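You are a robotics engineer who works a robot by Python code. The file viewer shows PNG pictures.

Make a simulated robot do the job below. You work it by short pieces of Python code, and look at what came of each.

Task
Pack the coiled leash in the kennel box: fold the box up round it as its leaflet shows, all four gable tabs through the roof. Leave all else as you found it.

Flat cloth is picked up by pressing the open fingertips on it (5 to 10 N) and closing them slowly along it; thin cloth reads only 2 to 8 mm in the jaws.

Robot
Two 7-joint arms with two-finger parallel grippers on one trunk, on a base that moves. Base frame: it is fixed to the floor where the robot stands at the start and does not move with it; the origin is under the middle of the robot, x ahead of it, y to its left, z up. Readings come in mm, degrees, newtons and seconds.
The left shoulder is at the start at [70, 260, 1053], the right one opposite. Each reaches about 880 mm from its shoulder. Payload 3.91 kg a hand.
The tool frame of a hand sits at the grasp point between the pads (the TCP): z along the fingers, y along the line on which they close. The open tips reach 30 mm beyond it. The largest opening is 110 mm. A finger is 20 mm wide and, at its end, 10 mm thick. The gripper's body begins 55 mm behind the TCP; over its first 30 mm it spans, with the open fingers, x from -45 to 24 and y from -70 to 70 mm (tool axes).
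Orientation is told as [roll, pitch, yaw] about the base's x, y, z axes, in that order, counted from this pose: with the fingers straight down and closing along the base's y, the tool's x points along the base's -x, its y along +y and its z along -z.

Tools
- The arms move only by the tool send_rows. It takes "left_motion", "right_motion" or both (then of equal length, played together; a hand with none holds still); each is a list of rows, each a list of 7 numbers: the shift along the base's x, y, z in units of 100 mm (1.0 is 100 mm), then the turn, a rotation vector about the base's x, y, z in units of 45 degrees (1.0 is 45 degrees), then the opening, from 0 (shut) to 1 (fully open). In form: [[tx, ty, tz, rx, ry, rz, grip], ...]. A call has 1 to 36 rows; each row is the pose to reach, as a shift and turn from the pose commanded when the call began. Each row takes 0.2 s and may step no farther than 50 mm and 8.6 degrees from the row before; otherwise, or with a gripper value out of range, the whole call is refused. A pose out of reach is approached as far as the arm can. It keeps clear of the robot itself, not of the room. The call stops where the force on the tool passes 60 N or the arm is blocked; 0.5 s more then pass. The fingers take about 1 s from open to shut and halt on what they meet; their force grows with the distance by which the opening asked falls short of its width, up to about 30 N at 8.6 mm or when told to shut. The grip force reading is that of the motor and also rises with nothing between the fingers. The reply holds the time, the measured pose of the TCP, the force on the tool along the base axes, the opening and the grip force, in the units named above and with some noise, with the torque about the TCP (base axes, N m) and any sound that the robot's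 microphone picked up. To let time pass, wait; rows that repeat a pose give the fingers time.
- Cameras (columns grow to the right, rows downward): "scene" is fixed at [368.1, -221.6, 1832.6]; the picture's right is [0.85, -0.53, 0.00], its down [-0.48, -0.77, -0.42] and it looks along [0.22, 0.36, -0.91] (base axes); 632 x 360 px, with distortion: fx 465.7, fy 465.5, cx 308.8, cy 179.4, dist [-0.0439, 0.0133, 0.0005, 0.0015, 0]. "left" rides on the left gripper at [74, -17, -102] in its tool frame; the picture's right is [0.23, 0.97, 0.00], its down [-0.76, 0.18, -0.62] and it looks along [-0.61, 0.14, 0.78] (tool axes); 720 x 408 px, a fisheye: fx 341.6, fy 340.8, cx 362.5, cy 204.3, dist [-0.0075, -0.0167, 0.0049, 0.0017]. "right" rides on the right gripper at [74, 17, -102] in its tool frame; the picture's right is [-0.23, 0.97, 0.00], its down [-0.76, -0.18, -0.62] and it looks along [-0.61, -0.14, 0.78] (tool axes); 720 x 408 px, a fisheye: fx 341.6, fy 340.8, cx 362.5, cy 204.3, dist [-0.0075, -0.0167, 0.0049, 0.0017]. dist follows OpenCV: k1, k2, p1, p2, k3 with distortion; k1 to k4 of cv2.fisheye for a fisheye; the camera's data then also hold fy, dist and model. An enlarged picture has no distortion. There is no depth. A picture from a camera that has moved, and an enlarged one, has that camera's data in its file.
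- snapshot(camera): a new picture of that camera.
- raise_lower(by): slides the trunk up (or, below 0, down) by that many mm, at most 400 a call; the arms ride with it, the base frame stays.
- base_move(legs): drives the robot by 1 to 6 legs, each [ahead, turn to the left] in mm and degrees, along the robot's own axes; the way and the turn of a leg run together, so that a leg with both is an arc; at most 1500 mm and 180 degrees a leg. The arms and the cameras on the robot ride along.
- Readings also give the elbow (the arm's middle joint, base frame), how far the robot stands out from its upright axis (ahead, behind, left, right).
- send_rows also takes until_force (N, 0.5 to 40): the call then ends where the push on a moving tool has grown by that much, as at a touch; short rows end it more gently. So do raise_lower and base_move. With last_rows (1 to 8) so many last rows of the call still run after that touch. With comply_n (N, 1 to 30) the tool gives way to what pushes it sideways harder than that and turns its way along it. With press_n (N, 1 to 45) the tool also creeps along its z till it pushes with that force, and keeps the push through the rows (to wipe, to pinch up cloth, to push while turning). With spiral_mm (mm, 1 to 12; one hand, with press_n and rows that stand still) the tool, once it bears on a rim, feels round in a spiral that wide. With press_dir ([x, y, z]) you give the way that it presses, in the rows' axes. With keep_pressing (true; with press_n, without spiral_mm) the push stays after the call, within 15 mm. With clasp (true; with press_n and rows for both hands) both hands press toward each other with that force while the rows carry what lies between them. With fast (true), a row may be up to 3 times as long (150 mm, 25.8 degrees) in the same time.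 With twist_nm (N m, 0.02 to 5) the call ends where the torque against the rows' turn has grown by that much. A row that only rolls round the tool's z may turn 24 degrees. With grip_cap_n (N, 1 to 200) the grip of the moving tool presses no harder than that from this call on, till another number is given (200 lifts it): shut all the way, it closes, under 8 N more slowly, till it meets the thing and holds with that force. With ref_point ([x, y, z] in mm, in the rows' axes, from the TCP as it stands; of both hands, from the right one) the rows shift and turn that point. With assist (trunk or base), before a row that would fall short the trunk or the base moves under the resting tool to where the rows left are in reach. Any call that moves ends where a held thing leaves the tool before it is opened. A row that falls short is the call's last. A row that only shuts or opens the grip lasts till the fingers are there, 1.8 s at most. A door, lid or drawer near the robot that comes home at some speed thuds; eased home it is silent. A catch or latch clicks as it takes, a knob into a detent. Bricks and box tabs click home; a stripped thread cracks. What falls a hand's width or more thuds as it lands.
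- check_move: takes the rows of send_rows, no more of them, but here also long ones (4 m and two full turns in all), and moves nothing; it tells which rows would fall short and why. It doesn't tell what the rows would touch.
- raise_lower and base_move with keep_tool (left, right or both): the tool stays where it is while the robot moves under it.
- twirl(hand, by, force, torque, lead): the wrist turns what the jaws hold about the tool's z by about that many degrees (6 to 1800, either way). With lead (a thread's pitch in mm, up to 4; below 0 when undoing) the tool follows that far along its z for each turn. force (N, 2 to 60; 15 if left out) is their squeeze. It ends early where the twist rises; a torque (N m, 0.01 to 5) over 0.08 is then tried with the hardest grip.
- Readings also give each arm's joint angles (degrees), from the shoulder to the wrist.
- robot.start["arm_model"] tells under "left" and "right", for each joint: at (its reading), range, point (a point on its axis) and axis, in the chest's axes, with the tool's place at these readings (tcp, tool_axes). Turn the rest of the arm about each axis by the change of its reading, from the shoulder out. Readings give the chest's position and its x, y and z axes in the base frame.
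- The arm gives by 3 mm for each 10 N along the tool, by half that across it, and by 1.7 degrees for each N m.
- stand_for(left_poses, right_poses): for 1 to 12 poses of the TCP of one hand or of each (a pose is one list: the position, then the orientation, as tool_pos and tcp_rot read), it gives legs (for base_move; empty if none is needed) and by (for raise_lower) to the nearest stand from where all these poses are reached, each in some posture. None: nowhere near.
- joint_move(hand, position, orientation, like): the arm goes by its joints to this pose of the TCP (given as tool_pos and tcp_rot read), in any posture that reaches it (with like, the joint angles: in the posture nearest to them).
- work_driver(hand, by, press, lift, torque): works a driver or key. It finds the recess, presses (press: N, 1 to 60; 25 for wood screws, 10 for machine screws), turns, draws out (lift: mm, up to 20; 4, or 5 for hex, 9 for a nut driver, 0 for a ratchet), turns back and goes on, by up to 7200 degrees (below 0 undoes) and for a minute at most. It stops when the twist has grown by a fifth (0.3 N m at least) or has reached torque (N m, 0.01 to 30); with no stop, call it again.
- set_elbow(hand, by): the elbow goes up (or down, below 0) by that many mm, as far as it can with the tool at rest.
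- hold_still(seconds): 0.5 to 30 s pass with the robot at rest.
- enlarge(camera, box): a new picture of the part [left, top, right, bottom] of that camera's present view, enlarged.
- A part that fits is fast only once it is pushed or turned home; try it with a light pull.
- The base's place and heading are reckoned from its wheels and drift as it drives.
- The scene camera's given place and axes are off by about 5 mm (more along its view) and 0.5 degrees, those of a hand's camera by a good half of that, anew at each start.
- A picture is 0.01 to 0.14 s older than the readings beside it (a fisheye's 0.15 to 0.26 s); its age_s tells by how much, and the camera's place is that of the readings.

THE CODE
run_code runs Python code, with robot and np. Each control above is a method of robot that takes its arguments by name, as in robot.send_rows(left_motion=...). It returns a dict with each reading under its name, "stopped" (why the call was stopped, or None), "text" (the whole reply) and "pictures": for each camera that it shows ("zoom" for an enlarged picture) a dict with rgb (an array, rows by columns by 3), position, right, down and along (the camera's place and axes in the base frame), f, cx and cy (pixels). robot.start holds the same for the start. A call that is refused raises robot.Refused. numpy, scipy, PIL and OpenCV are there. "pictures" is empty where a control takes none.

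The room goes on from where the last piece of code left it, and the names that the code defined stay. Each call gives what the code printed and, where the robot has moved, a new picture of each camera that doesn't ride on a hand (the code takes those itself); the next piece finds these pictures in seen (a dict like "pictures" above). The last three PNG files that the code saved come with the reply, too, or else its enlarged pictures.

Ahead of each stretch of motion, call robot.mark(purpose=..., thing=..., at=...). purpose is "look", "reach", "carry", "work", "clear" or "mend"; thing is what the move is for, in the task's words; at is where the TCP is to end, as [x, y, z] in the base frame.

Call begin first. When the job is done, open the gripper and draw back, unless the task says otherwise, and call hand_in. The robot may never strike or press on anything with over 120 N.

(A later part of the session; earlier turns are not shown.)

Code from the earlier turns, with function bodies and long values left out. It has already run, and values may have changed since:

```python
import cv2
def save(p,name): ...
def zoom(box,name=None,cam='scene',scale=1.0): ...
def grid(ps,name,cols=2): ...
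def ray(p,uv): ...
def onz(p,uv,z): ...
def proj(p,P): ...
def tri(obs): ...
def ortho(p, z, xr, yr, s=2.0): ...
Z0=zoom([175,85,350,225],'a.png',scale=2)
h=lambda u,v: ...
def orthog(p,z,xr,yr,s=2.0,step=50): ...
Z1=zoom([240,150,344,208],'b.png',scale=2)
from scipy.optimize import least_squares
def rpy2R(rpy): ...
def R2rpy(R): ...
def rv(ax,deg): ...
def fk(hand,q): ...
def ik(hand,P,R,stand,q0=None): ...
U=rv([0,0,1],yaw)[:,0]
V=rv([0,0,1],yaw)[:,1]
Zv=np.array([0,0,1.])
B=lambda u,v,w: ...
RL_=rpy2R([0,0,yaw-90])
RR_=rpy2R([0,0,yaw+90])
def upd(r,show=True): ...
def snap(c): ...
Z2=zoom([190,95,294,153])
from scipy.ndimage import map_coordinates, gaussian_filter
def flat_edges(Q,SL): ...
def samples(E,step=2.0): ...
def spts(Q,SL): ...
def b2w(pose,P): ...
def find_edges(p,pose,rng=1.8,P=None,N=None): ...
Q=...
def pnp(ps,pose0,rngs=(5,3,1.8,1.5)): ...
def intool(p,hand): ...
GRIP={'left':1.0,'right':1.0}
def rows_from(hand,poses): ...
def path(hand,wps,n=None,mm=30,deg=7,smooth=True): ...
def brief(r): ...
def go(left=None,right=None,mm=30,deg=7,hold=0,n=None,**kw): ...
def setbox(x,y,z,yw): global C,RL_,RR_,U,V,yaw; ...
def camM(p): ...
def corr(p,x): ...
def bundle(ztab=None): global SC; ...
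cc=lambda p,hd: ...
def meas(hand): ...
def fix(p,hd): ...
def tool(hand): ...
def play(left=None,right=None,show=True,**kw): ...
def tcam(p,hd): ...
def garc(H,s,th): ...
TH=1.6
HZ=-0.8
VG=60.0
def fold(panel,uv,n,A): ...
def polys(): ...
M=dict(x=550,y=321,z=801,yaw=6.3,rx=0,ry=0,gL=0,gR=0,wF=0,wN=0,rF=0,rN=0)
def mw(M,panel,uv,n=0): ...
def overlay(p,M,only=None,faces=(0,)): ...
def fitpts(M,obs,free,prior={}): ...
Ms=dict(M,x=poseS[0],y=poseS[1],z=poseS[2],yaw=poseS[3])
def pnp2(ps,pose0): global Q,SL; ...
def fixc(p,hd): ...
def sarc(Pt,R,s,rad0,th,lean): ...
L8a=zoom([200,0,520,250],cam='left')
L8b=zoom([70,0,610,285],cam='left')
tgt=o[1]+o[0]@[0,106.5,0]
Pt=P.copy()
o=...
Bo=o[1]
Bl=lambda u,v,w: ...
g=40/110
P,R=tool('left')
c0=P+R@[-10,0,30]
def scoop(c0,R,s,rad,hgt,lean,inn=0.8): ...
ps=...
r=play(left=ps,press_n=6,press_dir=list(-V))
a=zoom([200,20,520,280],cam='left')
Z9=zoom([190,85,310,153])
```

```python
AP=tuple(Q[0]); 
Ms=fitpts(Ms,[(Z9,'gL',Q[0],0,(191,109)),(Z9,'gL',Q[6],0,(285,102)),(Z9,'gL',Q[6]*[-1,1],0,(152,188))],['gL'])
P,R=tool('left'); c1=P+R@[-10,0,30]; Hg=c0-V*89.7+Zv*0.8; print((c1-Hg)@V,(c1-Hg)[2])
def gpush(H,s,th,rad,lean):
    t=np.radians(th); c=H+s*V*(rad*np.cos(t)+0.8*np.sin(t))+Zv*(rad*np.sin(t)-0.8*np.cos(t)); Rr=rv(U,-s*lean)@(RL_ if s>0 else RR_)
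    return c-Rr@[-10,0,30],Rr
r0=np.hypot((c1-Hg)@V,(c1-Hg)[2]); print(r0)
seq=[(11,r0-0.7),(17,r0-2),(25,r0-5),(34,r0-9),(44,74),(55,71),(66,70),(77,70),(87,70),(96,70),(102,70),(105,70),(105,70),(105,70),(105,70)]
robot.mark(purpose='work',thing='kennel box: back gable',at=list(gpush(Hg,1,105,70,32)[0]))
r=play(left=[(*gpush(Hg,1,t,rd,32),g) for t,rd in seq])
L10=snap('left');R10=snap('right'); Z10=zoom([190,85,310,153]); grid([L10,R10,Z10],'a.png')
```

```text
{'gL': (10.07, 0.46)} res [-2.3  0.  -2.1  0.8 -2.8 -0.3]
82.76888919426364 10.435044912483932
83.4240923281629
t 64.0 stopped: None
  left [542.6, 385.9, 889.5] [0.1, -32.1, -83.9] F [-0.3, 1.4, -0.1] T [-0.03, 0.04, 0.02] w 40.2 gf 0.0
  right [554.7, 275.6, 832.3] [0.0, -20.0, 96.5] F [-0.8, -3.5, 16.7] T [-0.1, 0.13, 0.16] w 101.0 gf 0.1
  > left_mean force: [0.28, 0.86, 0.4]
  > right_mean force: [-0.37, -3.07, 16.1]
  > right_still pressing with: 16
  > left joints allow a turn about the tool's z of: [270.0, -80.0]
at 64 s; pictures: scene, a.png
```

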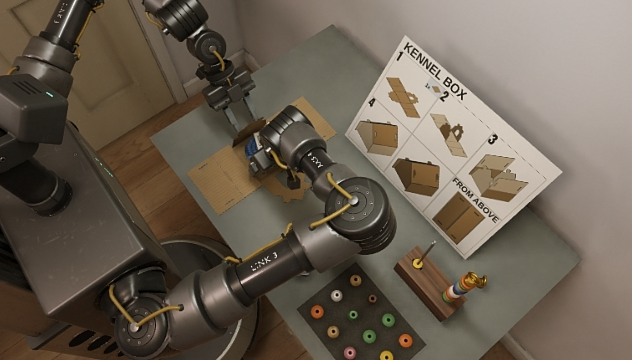

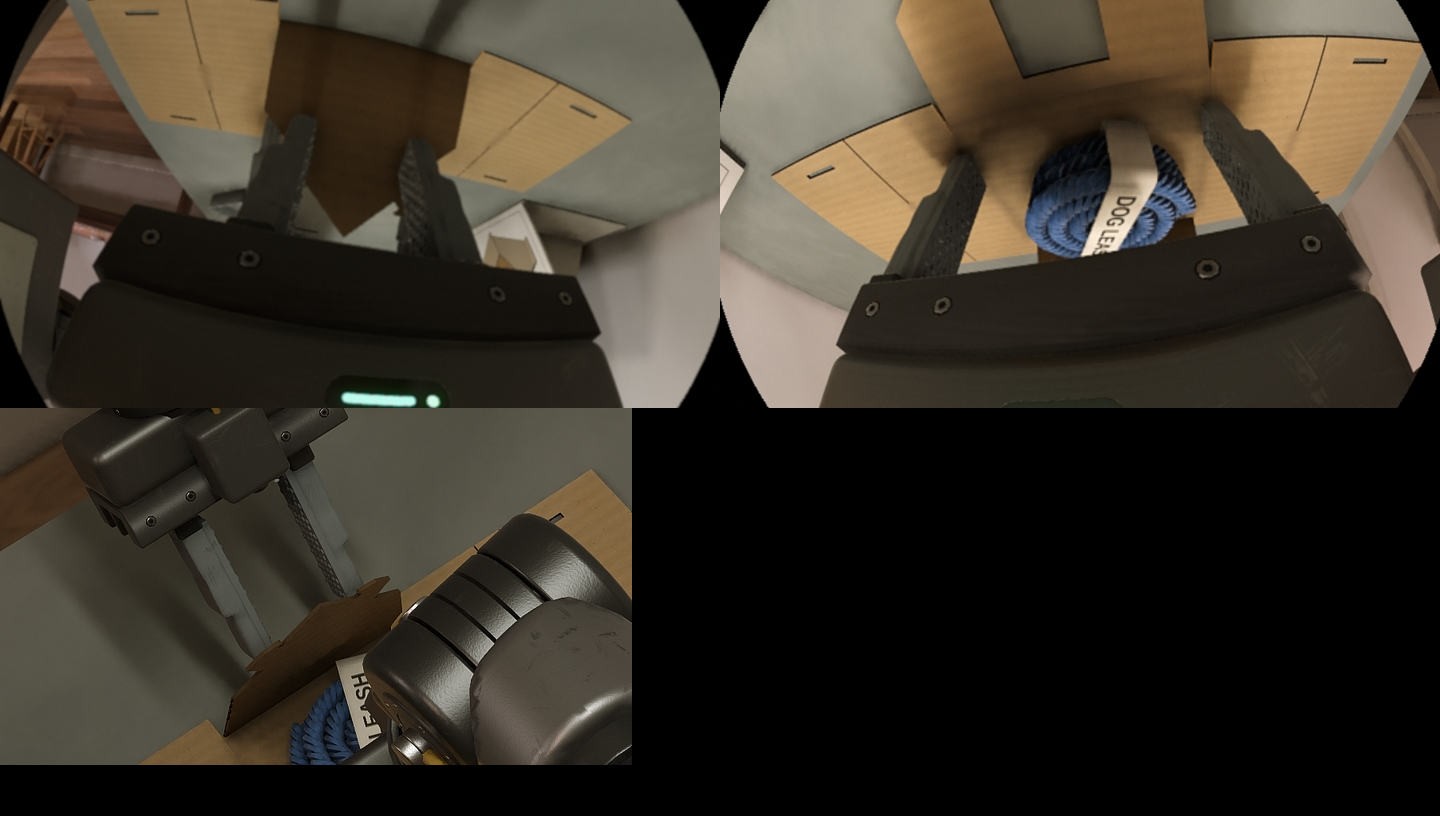

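```python
Za=zoom([195,100,299,158]); La=zoom([230,0,510,250],cam='left'); Lb=zoom([60,0,640,250],cam='left'); PLa=meas('left')
robot.mark(purpose='clear',thing='kennel box: back gable',at=list(gpush(Hg,1,75,70,32)[0]))
r=play(left=[(*gpush(Hg,1,t,70,32),g) for t in (101,94,87,80,76,75,75)])
Zb=zoom([195,100,299,158]); Lc=zoom([230,20,510,270],cam='left')
up=lambda p,s=2:cv2.resize(np.asarray(p['rgb'] if isinstance(p,dict) else p).astype('uint8'),None,fx=s,fy=s,interpolation=cv2.INTER_CUBIC)
br=lambda p,gm=0.65:(255*(np.asarray(p['rgb'] if isinstance(p,dict) else p)/255.)**gm).astype('uint8')
grid([br(up(Za)),br(up(Zb))],'a.png',1); grid([br(La),br(Lc)],'b.png')
```

```text
t 65.5 stopped: None
  left [538.7, 421.5, 887.1] [0.1, -32.2, -84.0] F [0.2, -0.2, 1.1] T [-0.01, -0.02, -0.02] w 40.2 gf 0.1
  right [554.7, 275.6, 832.3] [0.0, -20.0, 96.5] F [0.6, -2.5, 16.8] T [-0.12, 0.11, 0.13] w 101.0 gf 0.0
  > right_still pressing with: 16
  > left joints allow a turn about the tool's z of: [260.0, -80.0]
at 66 s; pictures: scene, a.png, b.png
```

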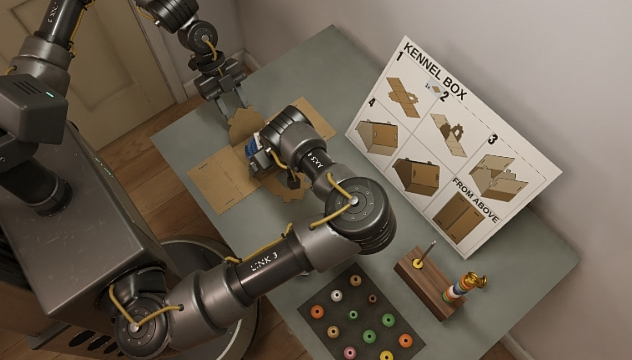

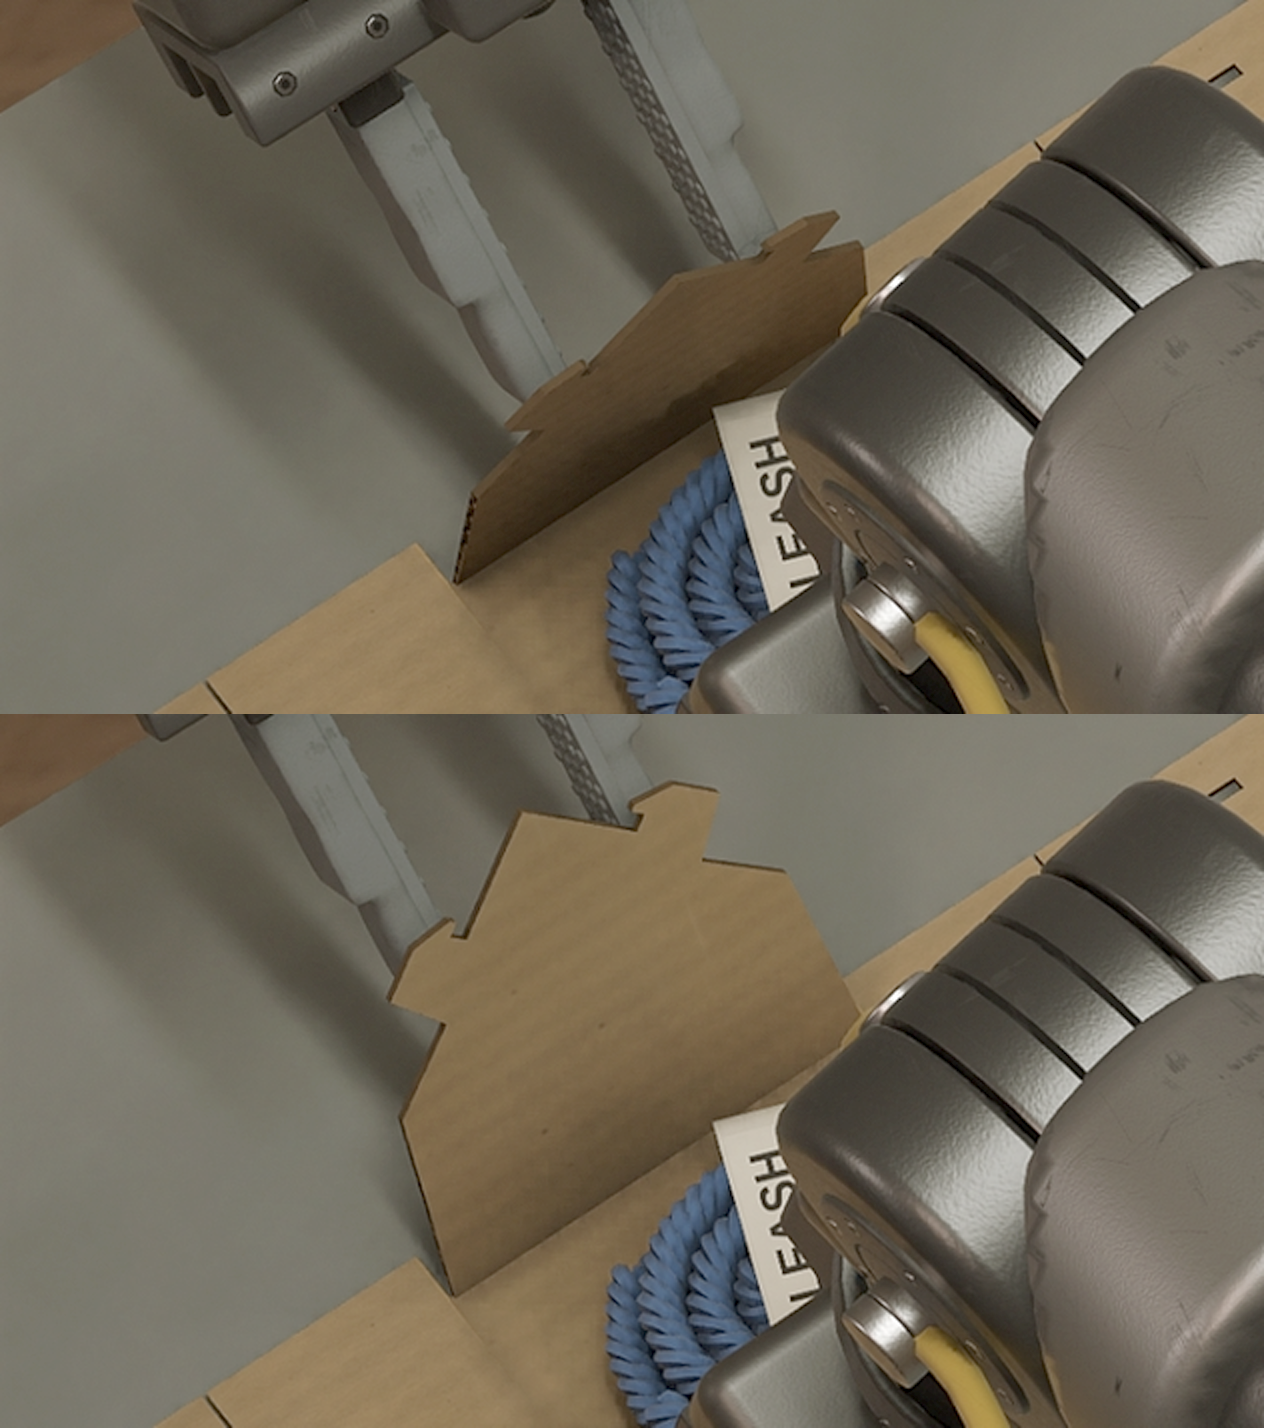

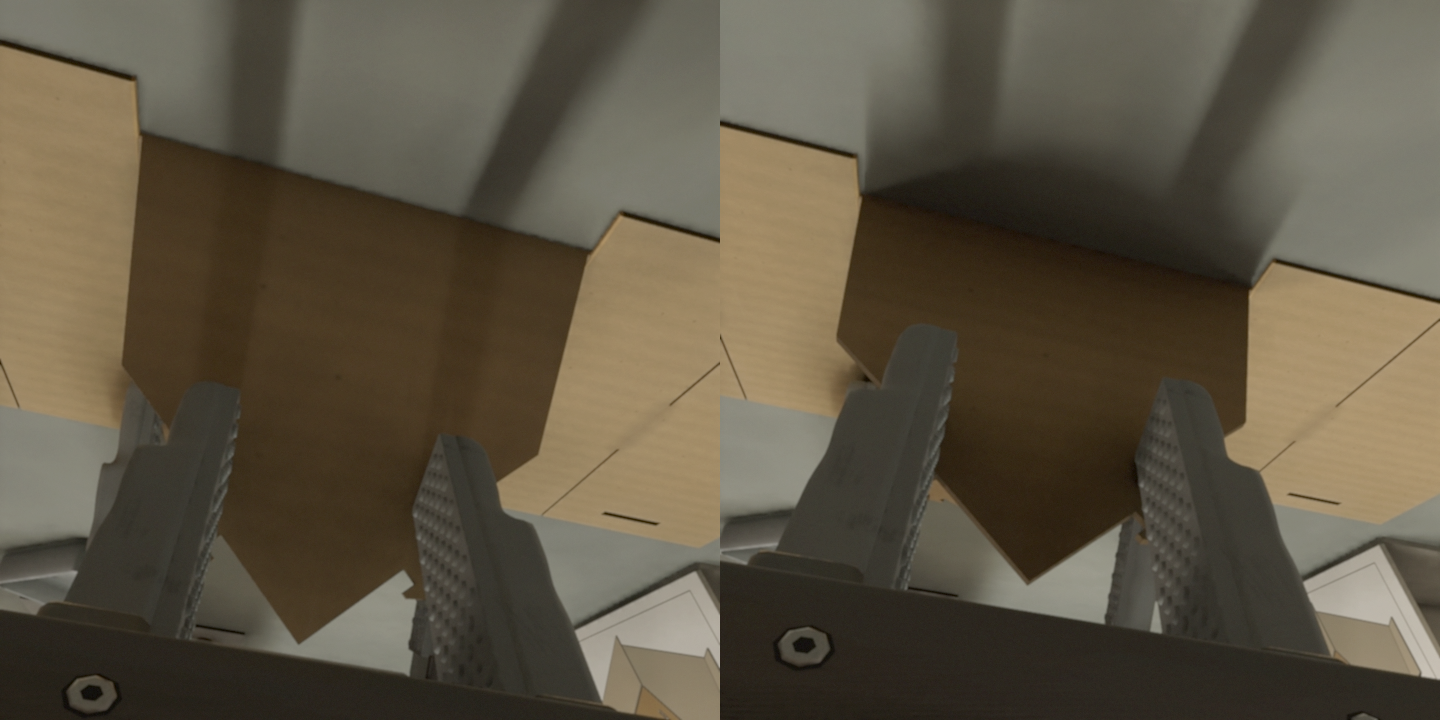

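```python
m_=np.array([-1,1])
base=[(Za,'wN',(-53.8,72.3),0,h(417,543)),(Za,'wN',(-106.8,72.3),0,h(206,681)),(Za,'wF',(106.8,72.3),0,h(1034,141)),(Za,'rF',(154,61.2),0,h(1234,64))]
Ma=fitpts(dict(Ms,gL=100),base+[(Za,'gL',Q[0],-TH,h(673,274)),(Za,'gL',Q[6],0,h(840,215)),(Za,'gL',Q[6]*m_,-TH,h(504,427)),(Za,'gL',Q[8],0,h(863,243)),(Za,'gL',Q[8]*m_,-TH,h(470,493))],['x','y','yaw','gL'])
Mb=fitpts(dict(Ms,gL=75),base+[(Zb,'gL',Q[0],-TH,h(521,811-714)),(Zb,'gL',Q[6],0,h(720,793-714)),(Zb,'gL',Q[6]*m_,-TH,h(387,999-714)),(Zb,'gL',Q[8],0,h(786,873-714)),(Zb,'gL',Q[8]*m_,-TH,h(399,1116-714))],['x','y','yaw','gL'])
Lcf=fixc(Lc,'left')
Mc=fitpts(dict(M,gL=75),[(Lcf,'wN',(-53.8,72.3),0,(135,158)),(Lcf,'wF',(53.8,72.3),0,(557,264)),(Lcf,'rF',(181.7,-72.3),0,(660,523)),(Lcf,'gL',Q[0],-TH,(308,581)),(Lcf,'gL',Q[8],-TH,(525,423)),(Lcf,'gL',Q[8]*m_,-TH,(117,336))],['x','y','z','yaw','gL'])
P,R=tool('left'); c=P+R@[-10,0,30]; d=c-mw(Mc,'f',(0,VG),HZ)[0]; print('finger',np.degrees(np.arctan2(d[2],d@V)),np.hypot(d[2],d@V))
# leash place
bc=onz(Za,[h(712,407)],Ms['z']+28.5)[0]-[Ma['x'],Ma['y'],0]; print(bc@U,bc@V)
grid([up(overlay(dict(Za,rgb=br(Za)),Ma)),up(overlay(dict(Zb,rgb=br(Zb)),Mb))],'a.png',1)
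```

```text
{'x': (562.22, 0.2), 'y': (310.15, 0.27), 'yaw': (6.37, 0.14), 'gL': (104.3, 0.23)} res [-0.3  0.3 -1.2  0.8 -0.9  0.4  1.1 -0.9  0.9 -0.2 -0.   0.2 -0.1 -1.4
 -0.2  1.3  0.5 -0.6]
{'x': (562.31, 0.25), 'y': (310.27, 0.26), 'yaw': (6.36, 0.14), 'gL': (74.46, 0.33)} res [-0.2 -0.  -1.1  0.4 -0.8  0.1  1.2 -1.1 -0.6 -1.5  0.5  0.   0.3  0.1
  1.1  0.3 -0.2  1.1]
{'x': (550.28, 0.19), 'y': (321.15, 0.35), 'z': (800.86, 0.33), 'yaw': (6.02, 0.11), 'gL': (77.58, 0.35)} res [ 1.9  0.5 -4.2 -1.2  0.1  3.9 -0.1  1.6  0.3 -0.6 -0.1 -1.4]
finger 74.93893236997155 70.63475952683376
6.628316261874102 45.67077423646752
at 66 s; pictures: a.png
```

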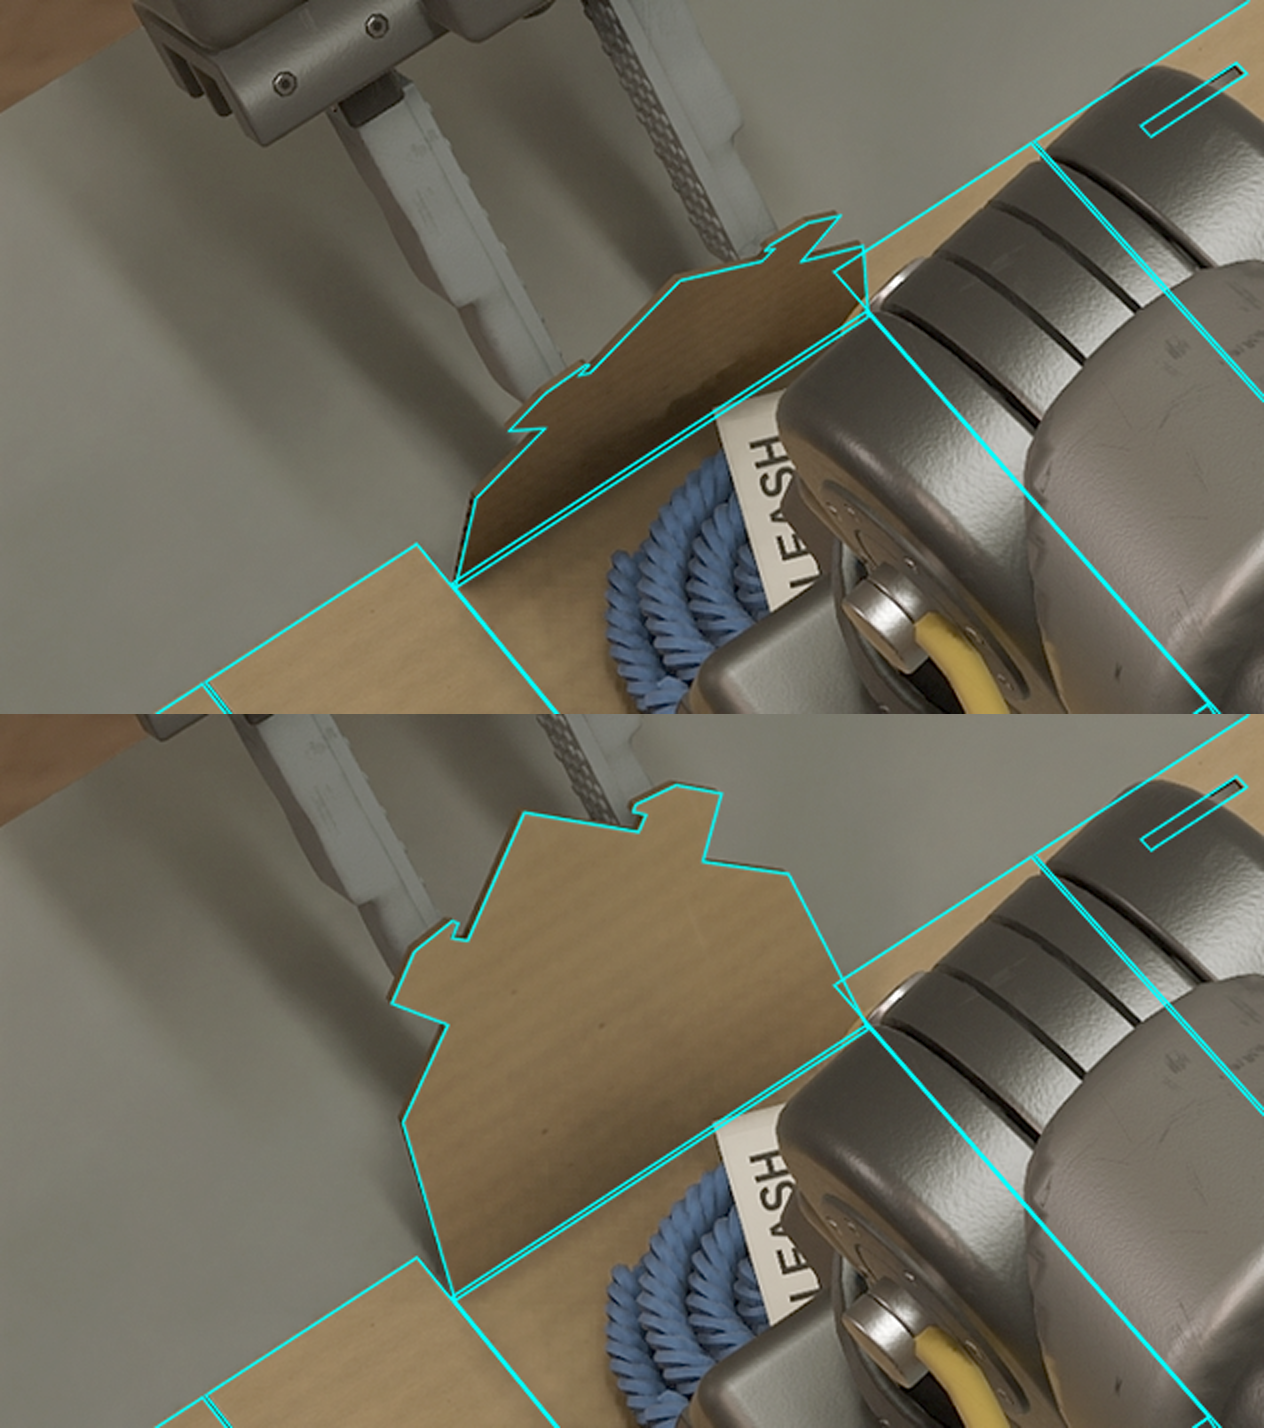

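```python
robot.mark(purpose='clear',thing='kennel box: back gable',at=list(gpush(Hg,1,48,72,32)[0]))
r=play(left=[(*gpush(Hg,1,t,72,32),g) for t in (70,62,54,48,48,48,48)])
Zb=zoom([195,100,299,158])
grid([up(overlay(dict(Zb,rgb=br(Zb)),dict(Mb,gL=60)))],'a.png',1)
```

```text
t 67.0 stopped: None
  left [536.7, 453.3, 874.2] [0.1, -32.2, -84.0] F [0.3, -0.2, -0.4] T [-0.01, 0.01, 0.0] w 40.2 gf 0.0
  right [554.7, 275.6, 832.3] [0.0, -20.0, 96.5] F [-0.2, -3.4, 15.9] T [-0.1, 0.1, 0.1] w 101.0 gf 0.1
  > left_mean force: [0.1, 0.09, -0.12]
  > right_mean force: [-0.42, -3.09, 15.92]
  > right_still pressing with: 16
  > left joints allow a turn about the tool's z of: [260.0, -80.0]
at 67 s; pictures: scene, a.png
```

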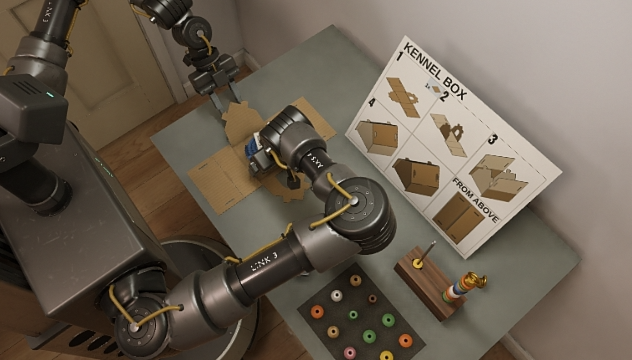

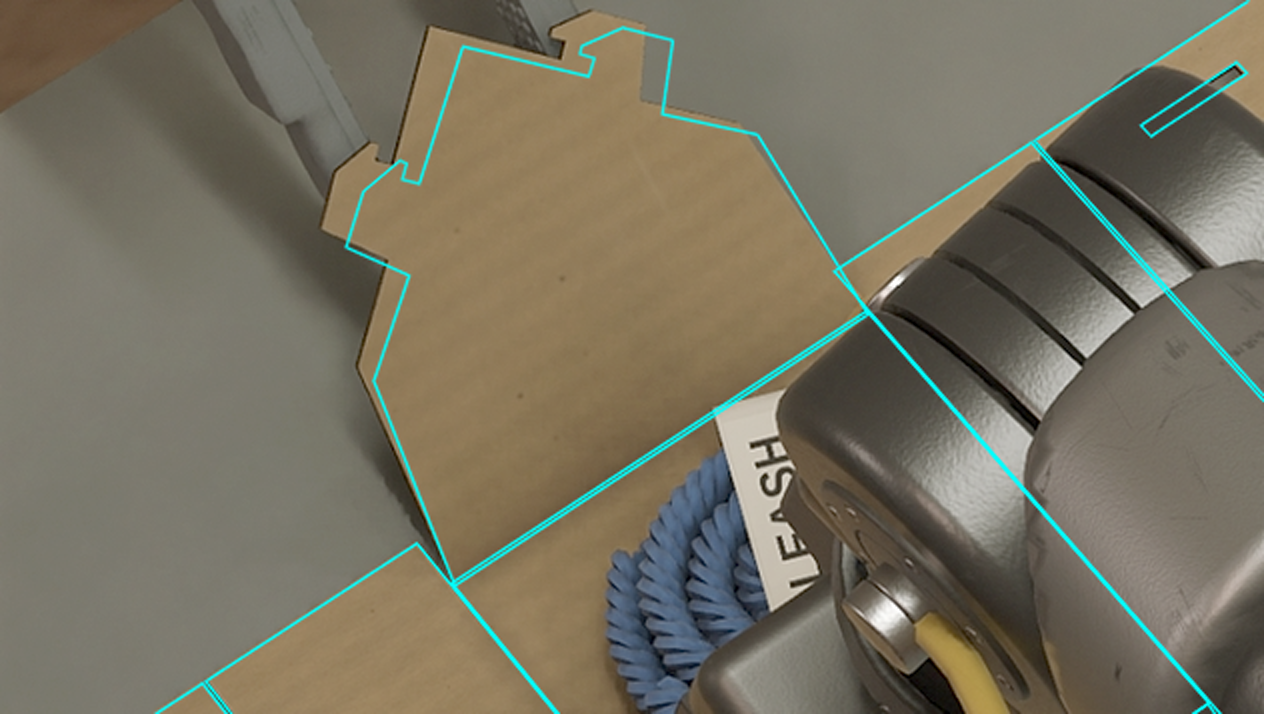

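```python
Mb=fitpts(dict(Mb,gL=50),[(Zb,'gL',Q[0],0,h(431,28)),(Zb,'gL',Q[6],0,h(645,23)),(Zb,'gL',Q[6]*m_,0,h(323,230))],['gL'])
P,R=tool('left'); r=go(left=[(P+16*V-8*Zv,R,None)],mm=10,hold=2)
Zc=zoom([195,95,299,153])
grid([up(overlay(dict(Zc,rgb=br(Zc)),Mb))],'a.png',1)
```

```text
{'gL': (50.58, 0.43)} res [-0.4 -0.4  0.6  1.3 -0.5  0.2]
t 68.1 stopped: None
  left [534.4, 467.8, 865.7] [0.1, -32.2, -83.7] F [0.1, -0.5, -0.2] T [-0.01, 0.05, 0.01] w 40.2 gf 0.1
  right [554.7, 275.6, 832.3] [0.0, -20.0, 96.5] F [-0.8, -2.4, 15.7] T [-0.08, 0.1, 0.16] w 101.0 gf 0.0
  > left_mean force: [0.78, 0.03, -0.52]
  > right_mean force: [0.21, -3.07, 16.52]
  > right_still pressing with: 16
  > left joints allow a turn about the tool's z of: [250.0, -90.0]
at 68 s; pictures: scene, a.png
```

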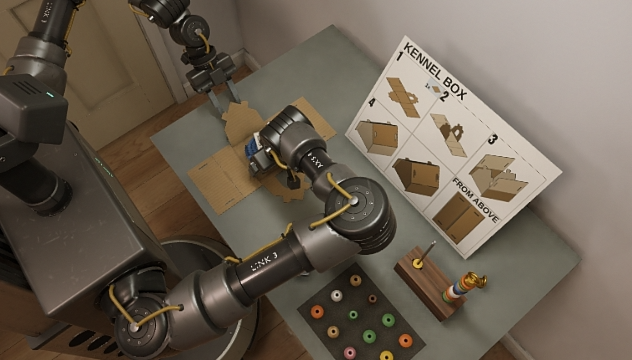

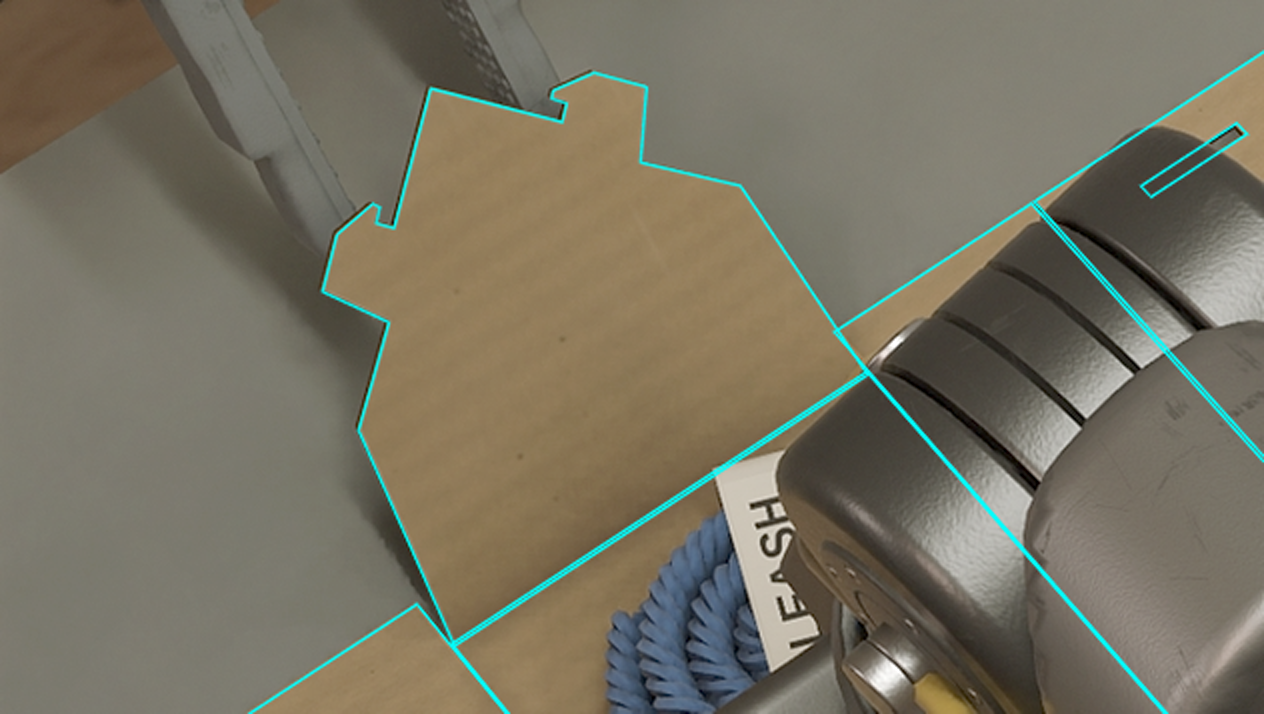

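```python
setbox(550,320,801.6,6.25); RH=rv(U,20)@RR_
robot.mark(purpose='mend',thing='coiled leash (out of the way of the creasing)',at=list(B(118,0,41)))
r=go(right=[(B(0,-38,41),rv(U,17)@RR_,104/110),(B(0,1,41),RR_,104/110)],mm=20,grip_cap_n=200)
P,R=tool('right'); r=play(right=[(P,R,76/110)],grip_cap_n=14)
assert 80<r['right_gripper_width']<92
r=go(right=[(B(6,1,52),RR_,None),(B(112,1,52),RR_,None),(B(118,1,46),RR_,None)],mm=25,show=False)
r=go(right=[(B(118,1,35),RR_,None)],mm=3,until_force=2.5)
P,R=tool('right'); play(right=[(P,R,103/110)],show=False); PLEASH=P.copy()
r=go(right=[(B(118,-15,72),RR_,None),(B(60,-45,72),rv(U,8)@RR_,None),(B(10,-48,58),rv(U,17)@RR_,None),(B(0,-48,36),RH,None)],mm=25,show=False)
P,R=tool('right'); r=play(right=[(P,R,GRIP['right'])]*4,press_n=8,press_dir=[0,0,-1],keep_pressing=True)
grid([snap('left'),snap('right'),zoom([180,70,340,200])],'a.png')
```

```text
t 69.4 stopped: None
  left [534.7, 467.9, 865.3] [0.1, -32.2, -83.7] F [-0.6, -0.6, -0.2] T [0.02, 0.0, 0.0] w 40.2 gf 0.0
  right [551.7, 319.3, 836.9] [0.3, 0.0, 96.3] F [0.1, 0.1, -0.5] T [0.0, -0.02, -0.01] w 103.8 gf 0.1
  > right joints allow a turn about the tool's z of: [70.0, -270.0]
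t 70.8 stopped: None
  left [535.1, 467.4, 864.4] [0.0, -32.2, -83.7] F [0.5, 0.0, 0.6] T [0.01, -0.01, -0.03] w 40.2 gf 0.0
  right [551.8, 319.1, 836.8] [0.3, 0.1, 96.3] F [1.1, 0.0, 0.5] T [0.02, 0.02, 0.01] w 87.7 gf 15.0
  > left_mean force: [-0.21, 0.0, -0.13]
  > right_mean force: [0.06, -0.04, -0.06]
  > right joints allow a turn about the tool's z of: [70.0, -270.0]
t 74.2 stopped: stopped in row 5 (right hand): the force on the tool changed by as much as was asked; the commanded pose now lies on the row's line, as far along as the tool got
  left [535.1, 467.5, 864.4] [0.0, -32.2, -83.7] F [-0.3, 0.1, 0.2] T [0.04, 0.03, -0.01] w 40.2 gf 0.0
  right [665.6, 334.8, 836.0] [-0.3, 0.1, 96.3] F [-0.3, -0.2, -0.3] T [-0.03, 0.03, 0.0] w 87.6 gf 14.3
  > right joints allow a turn about the tool's z of: [100.0, -270.0]
  > stopped in row 5 (right hand): the force on the tool changed by as much as was asked; the commanded pose now lies on the row's line, as far along as the tool got
t 77.9 stopped: None
  left [534.6, 467.3, 864.8] [0.1, -32.1, -83.9] F [0.5, 0.0, 0.2] T [0.01, -0.01, 0.04] w 40.2 gf 0.1
  right [554.5, 271.3, 832.8] [0.0, -20.1, 96.1] F [0.7, -2.1, 10.4] T [-0.01, 0.08, 0.03] w 102.1 gf 0.2
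  > left_mean force: [-0.35, 0.16, 0.4]
  > right_mean force: [0.17, -0.5, 2.45]
  > right_still pressing with: 8
  > right joints allow a turn about the tool's z of: [70.0, -280.0]
at 78 s; pictures: scene, a.png
```

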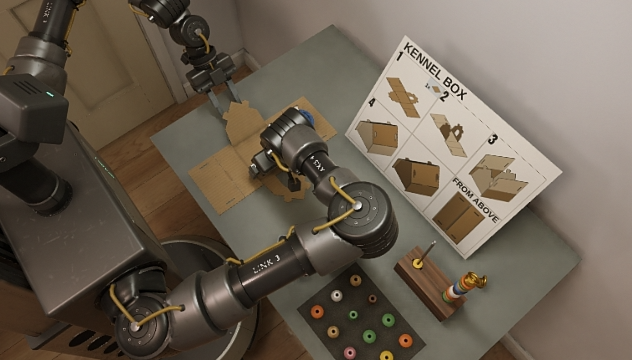

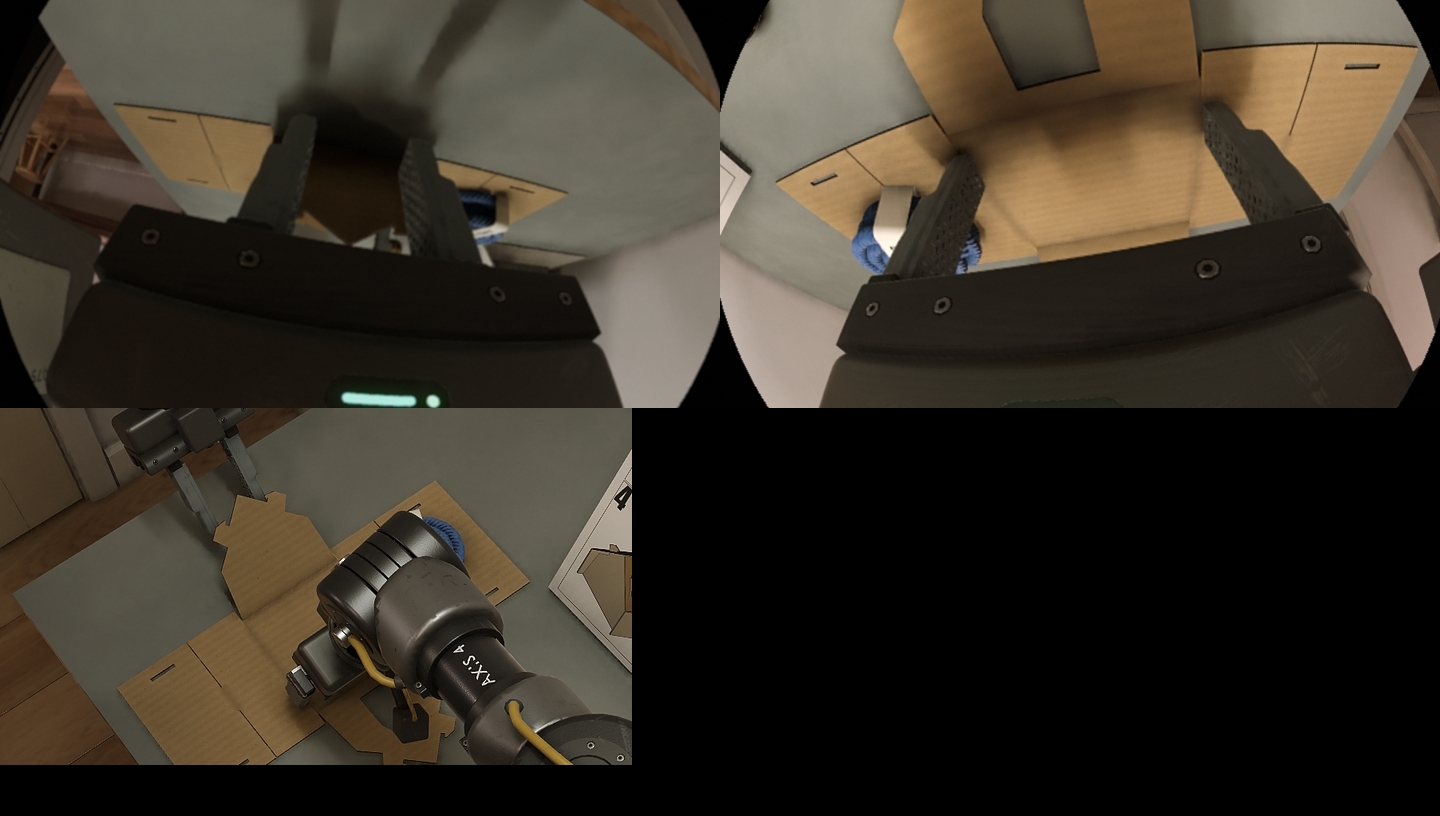

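```python
def gpush(H,s,th,rad,lean):
    t=np.radians(th); d=s*V*np.cos(t)+Zv*np.sin(t); n=s*V*np.sin(t)-Zv*np.cos(t); Rr=rv(U,-s*lean)@(RL_ if s>0 else RR_)
    ex=max(0,-(Rr@[20,0,0])@n)
    return H+rad*d+(0.8+ex)*n-Rr@[-10,0,30],Rr
def gscan(p,M,pn,lo,hi,st=0.1):
    im=np.asarray(p['rgb']).astype(float); f=gaussian_filter((im[...,0]-im[...,2])/(im.sum(2)+30),0.7)
    G=[P for k_,P in polys() if k_==pn][0][1:-1]; pts=[];nr=[]
    for a,b in zip(G,G[1:]):
        L=np.linalg.norm(b-a)
        if L<5: continue
        d=(b-a)/L; n=np.array([-d[1],d[0]])*(1 if pn=='gL' else -1)
        for t in np.arange(1,L-1,1.0): pts.append(a+t*d); nr.append(n)
    pts=np.array(pts);nr=np.array(nr); out=[]
    for th in np.arange(lo,hi,st):
        m=dict(M); m[pn]=th; a=proj(p,mw(m,pn,pts,0)); b=proj(p,mw(m,pn,pts,-TH)); o=proj(p,mw(m,pn,pts+nr,0))-a; tg=proj(p,mw(m,pn,pts+nr[:,::-1]*[1,-1],0))-a
        n=tg[:,::-1]*[1,-1]; n/=np.linalg.norm(n,axis=1,keepdims=True); n*=np.sign((n*o).sum(1))[:,None]
        e=np.where((((b-a)*n).sum(1)>0)[:,None],b,a); S=lambda q:map_coordinates(f,[q[:,1],q[:,0]],order=1,mode='nearest')
        out.append((np.mean(S(e-n)-S(e+n)),th))
    return max(out)[::-1]
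print('before',gscan(Zc,Mb,'gL',44,58),'10 s later',gscan(zoom([195,95,299,153]),Mb,'gL',44,58))
robot.mark(purpose='work',thing='kennel box: back gable (crease)',at=list(gpush(Hg,1,142,70,32)[0]))
r=play(left=[(*gpush(Hg,1,t,70,32),g) for t in (44,56,70,84,98,112,124,134,140,142,142,142,142)])
Za=zoom([195,100,299,158]); La=zoom([200,0,540,280],cam='left'); La=fix(La,'left')
r=play(left=[(*gpush(Hg,1,t,70,32),g) for t in (137,127,115,103,91,80,70,63,60,60,60)])
Zb=zoom([195,95,299,153]); th=gscan(Zb,Mb,'gL',55,100); print(th)
grid([up(overlay(dict(Za,rgb=br(Za)),dict(Mb,gL=141.3))),up(overlay(dict(Zb,rgb=br(Zb)),dict(Mb,gL=th[0])))],'a.png',1)
```

```text
before (np.float64(49.70000000000008), np.float64(0.09076700020572503)) 10 s later (np.float64(53.00000000000013), np.float64(0.04485054999883836))
t 81.6 stopped: None
  left [546.1, 349.3, 863.9] [0.1, -32.1, -83.9] F [-0.2, 0.3, -0.5] T [-0.04, -0.03, 0.01] w 40.2 gf 0.1
  right [554.5, 271.3, 832.8] [0.0, -20.1, 96.1] F [-0.6, -1.0, 8.2] T [0.0, 0.03, 0.0] w 102.1 gf 0.1
  > left_mean force: [0.11, 0.31, 0.22]
  > right_mean force: [-0.22, -1.12, 7.14]
  > right_still pressing with: 8
  > left joints allow a turn about the tool's z of: [270.0, -80.0]
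t 83.9 stopped: None
  left [536.8, 437.7, 882.0] [0.2, -32.2, -83.8] F [-0.2, 1.1, -0.1] T [-0.03, 0.0, -0.03] w 40.2 gf 0.1
  right [554.5, 271.3, 832.8] [0.0, -20.1, 96.1] F [-0.2, -1.2, 7.1] T [-0.03, 0.02, 0.0] w 102.1 gf 0.2
  > left_mean force: [0.2, 0.26, 0.02]
  > right_mean force: [-0.26, -1.35, 7.15]
  > right_still pressing with: 8
  > left joints allow a turn about the tool's z of: [260.0, -80.0]
(np.float64(76.0000000000003), np.float64(0.039705152028251305))
at 84 s; pictures: scene, a.png
```

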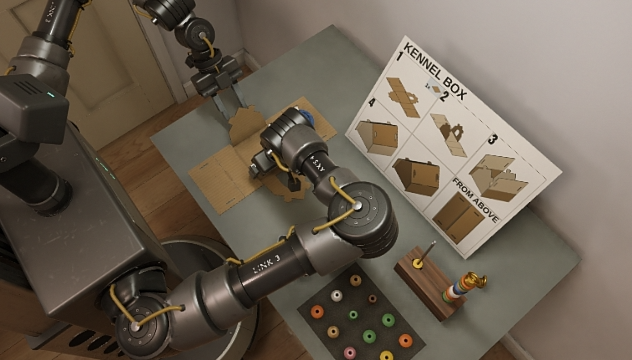

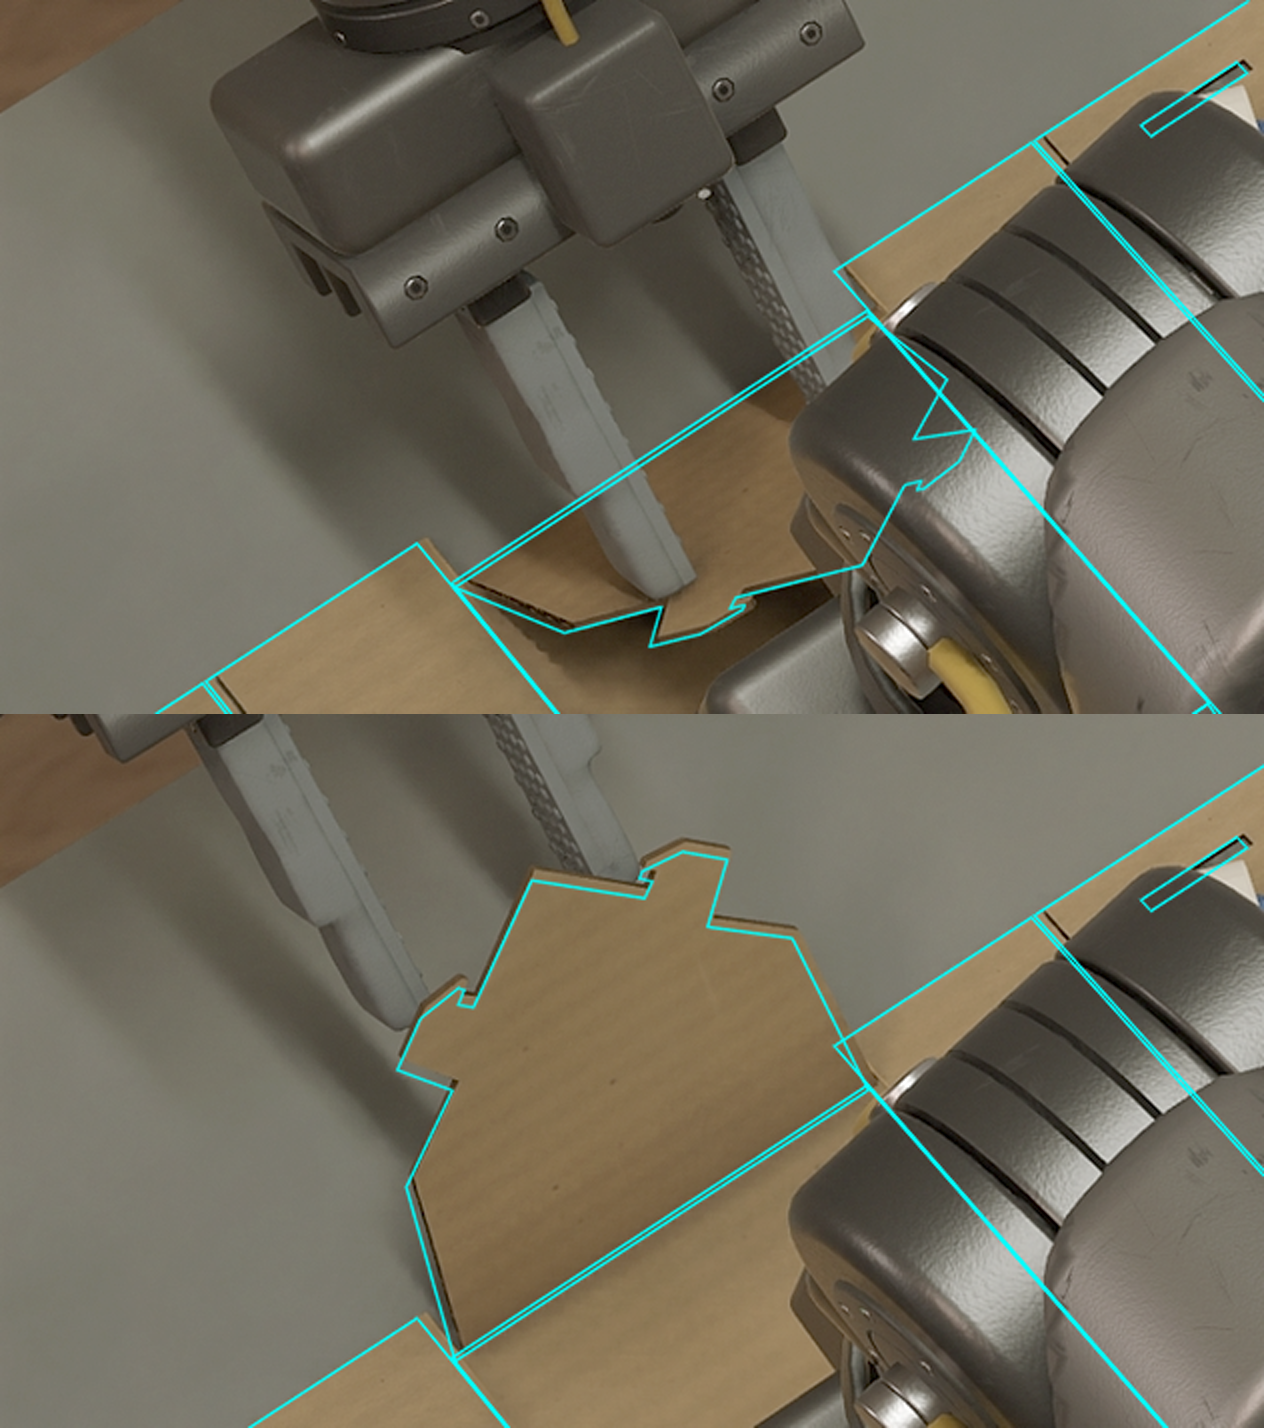

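```python
def mk_samples():
    out={}
    for j,(pn,P) in enumerate(polys()):
        if pn=='f': continue
        hole=pn[0]=='r' and np.ptp(P[:,1])<10
        area=np.sum(P[:,0]*np.roll(P[:,1],-1)-P[:,1]*np.roll(P[:,0],-1)); sg=np.sign(area)*(-1 if hole else 1)
        for a,b in zip(P,np.roll(P,-1,0)):
            L=np.linalg.norm(b-a)
            if L<5: continue
            d=(b-a)/L; n=sg*np.array([d[1],-d[0]])
            for t in np.arange(1.5,L-1,2.0 if L<60 else 4.0): out.setdefault(pn,[]).append(np.r_[a+t*d,n,d])
    return {k_:np.array(v) for k_,v in out.items()}
SP=mk_samples()
def sil(p,m,pn):
    s=SP[pn]; W=mw(m,pn,s[:,:2],0); a=proj(p,W); b=proj(p,mw(m,pn,s[:,:2],-TH)); o=proj(p,mw(m,pn,s[:,:2]+s[:,2:4],0))-a; tg=proj(p,mw(m,pn,s[:,:2]+s[:,4:],0))-a
    n=tg[:,::-1]*[1,-1]; n/=np.linalg.norm(n,axis=1,keepdims=True)+1e-9; n*=np.sign((n*o).sum(1))[:,None]
    low=((b-a)*n).sum(1)>0
    return np.where(low[:,None],b,a),n,(W-p['position'])@p['along']>10
def chroma(p):
    im=gaussian_filter(np.asarray(p['rgb']).astype(float),(0.6,0.6,0)); return (im[...,0]-im[...,2])/(im.sum(2)+8), im[...,2]
def efit(M,ps,free,rngs=(10,6,4,3),prior={},only=None,quiet=False):
    F=[chroma(p) for p in ps]; m=dict(M); pns=[k_ for k_ in SP if not only or k_ in only]
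    pr={k_:(prior.get(k_,10)) for k_ in free}
    for rg in rngs:
        ts=np.linspace(-rg-2,rg+2,int(8*(rg+2))+1); obs=[]
        for p,(f,bl) in zip(ps,F):
            for pn in pns:
                e,n,ok=sil(p,m,pn); q=e[:,None]+ts[None,:,None]*n[:,None]
                ok&=(q.min((1,2))>1)&(q[...,0].max(1)<f.shape[1]-2)&(q[...,1].max(1)<f.shape[0]-2)
                if not ok.any(): continue
                G=map_coordinates(f,[q[...,1],q[...,0]],order=1,mode='nearest'); I=[];T=[]
                for i in np.where(ok)[0]:
                    gq=G[i]; c=np.where((gq[:-1]>0.14)&(gq[1:]<=0.14))[0]; c=[j for j in c if 8<=j<len(ts)-9 and gq[j-8]>0.17 and gq[j+8]<0.11]
                    if not c: continue
                    j=min(c,key=lambda j:abs(ts[j])); I.append(i); T.append(q[i,j]+(q[i,j+1]-q[i,j])*(gq[j]-0.14)/(gq[j]-gq[j+1]))
                if I: obs.append((p,pn,np.array(I),np.array(T),n[I]))
        def res(x):
            mm_=dict(m); mm_.update(zip(free,x))
            return np.concatenate([((sil(p,mm_,pn)[0][I]-T)*n).sum(1)+x[-1] for p,pn,I,T,n in obs]+[[(mm_[k_]-M[k_])/s for k_,s in pr.items()],[x[-1]*2]])
        s=least_squares(res,[m[k_] for k_ in free]+[0],loss='cauchy',f_scale=rg/4,max_nfev=20); m.update(zip(free,map(float,s.x)))
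    sd=np.sqrt(np.diag(np.linalg.pinv(s.jac.T@s.jac))); cnt={}
    for o in obs: cnt[o[1]]=cnt.get(o[1],0)+len(o[2])
    if not quiet: print({k_:(round(m[k_],2),round(float(d),2)) for k_,d in zip(free,sd)},cnt,'med',np.median(abs(s.fun)).round(2),'bias',s.x[-1].round(2))
    return m
print('flat'); M0s=efit(dict(Ms,gL=0),[Z0,Z1,Z2],['x','y','yaw','rx','ry','gL','gR'])
efit(Ma,[Z10],['x','y','yaw','gL']); efit(Mb,[Zc],['x','y','yaw','gL'])
Zw=zoom([180,90,340,220])
Ms=efit(dict(Mb,gL=74,x=564),[Zb,Zw],['x','y','yaw','gL'])
Lb=fix(zoom([200,20,540,280],cam='left'),'left'); Lw=fix(zoom([90,0,620,280],cam='left'),'left')
Ml=efit(dict(Mc,gL=Ms['gL'],x=552),[Lb,Lw],['x','y','z','yaw','rx','gL'],prior={'rx':0.2})
Mla=efit(dict(Ml,gL=141.5),[La],['x','y','z','yaw','rx','gL'],prior={'rx':0.2})
grid([overlay(dict(Lb,rgb=br(Lb)),Ml),overlay(dict(La,rgb=br(La)),Mla)],'b.png')
grid([up(overlay(dict(Zb,rgb=br(Zb)),Ms))],'a.png',1)
```

```text
flat
{'x': (562.27, 0.04), 'y': (311.9, 0.05), 'yaw': (6.53, 0.02), 'rx': (0.09, 0.09), 'ry': (0.02, 0.07), 'gL': (-0.36, 0.16), 'gR': (-0.17, 0.26)} {'gL': 171, 'gR': 187, 'wF': 92, 'rF': 85, 'wN': 95, 'rN': 74} med 0.18 bias 0.1
{'x': (562.5, 0.13), 'y': (310.56, 0.14), 'yaw': (6.31, 0.05), 'gL': (104.53, 0.08)} {'gL': 101, 'wF': 22, 'rF': 23, 'wN': 21} med 0.2 bias 0.14
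{'x': (562.17, 0.1), 'y': (310.5, 0.1), 'yaw': (6.27, 0.04), 'gL': (50.33, 0.21)} {'gL': 114, 'wF': 25, 'rF': 14, 'wN': 21} med 0.13 bias 0.42
{'x': (564.58, 0.06), 'y': (310.54, 0.06), 'yaw': (6.28, 0.03), 'gL': (74.7, 0.08)} {'gL': 231, 'wF': 49, 'rF': 85, 'wN': 72, 'gR': 57, 'rN': 72} med 0.19 bias 0.28
{'x': (553.17, 0.12), 'y': (317.55, 0.29), 'z': (799.86, 0.19), 'yaw': (6.03, 0.03), 'rx': (0.41, 0.08), 'gL': (76.87, 0.27)} {'gL': 49, 'gR': 4, 'wF': 60, 'rF': 57, 'wN': 92, 'rN': 86} med 0.12 bias 0.04
{'x': (551.44, 0.12), 'y': (316.47, 0.63), 'z': (798.36, 0.56), 'yaw': (5.99, 0.08), 'rx': (0.03, 0.59), 'gL': (139.69, 0.92)} {'gL': 49, 'gR': 4, 'wF': 20, 'rF': 1, 'wN': 23, 'rN': 5} med 0.23 bias 1.44
at 84 s; pictures: b.png, a.png
```

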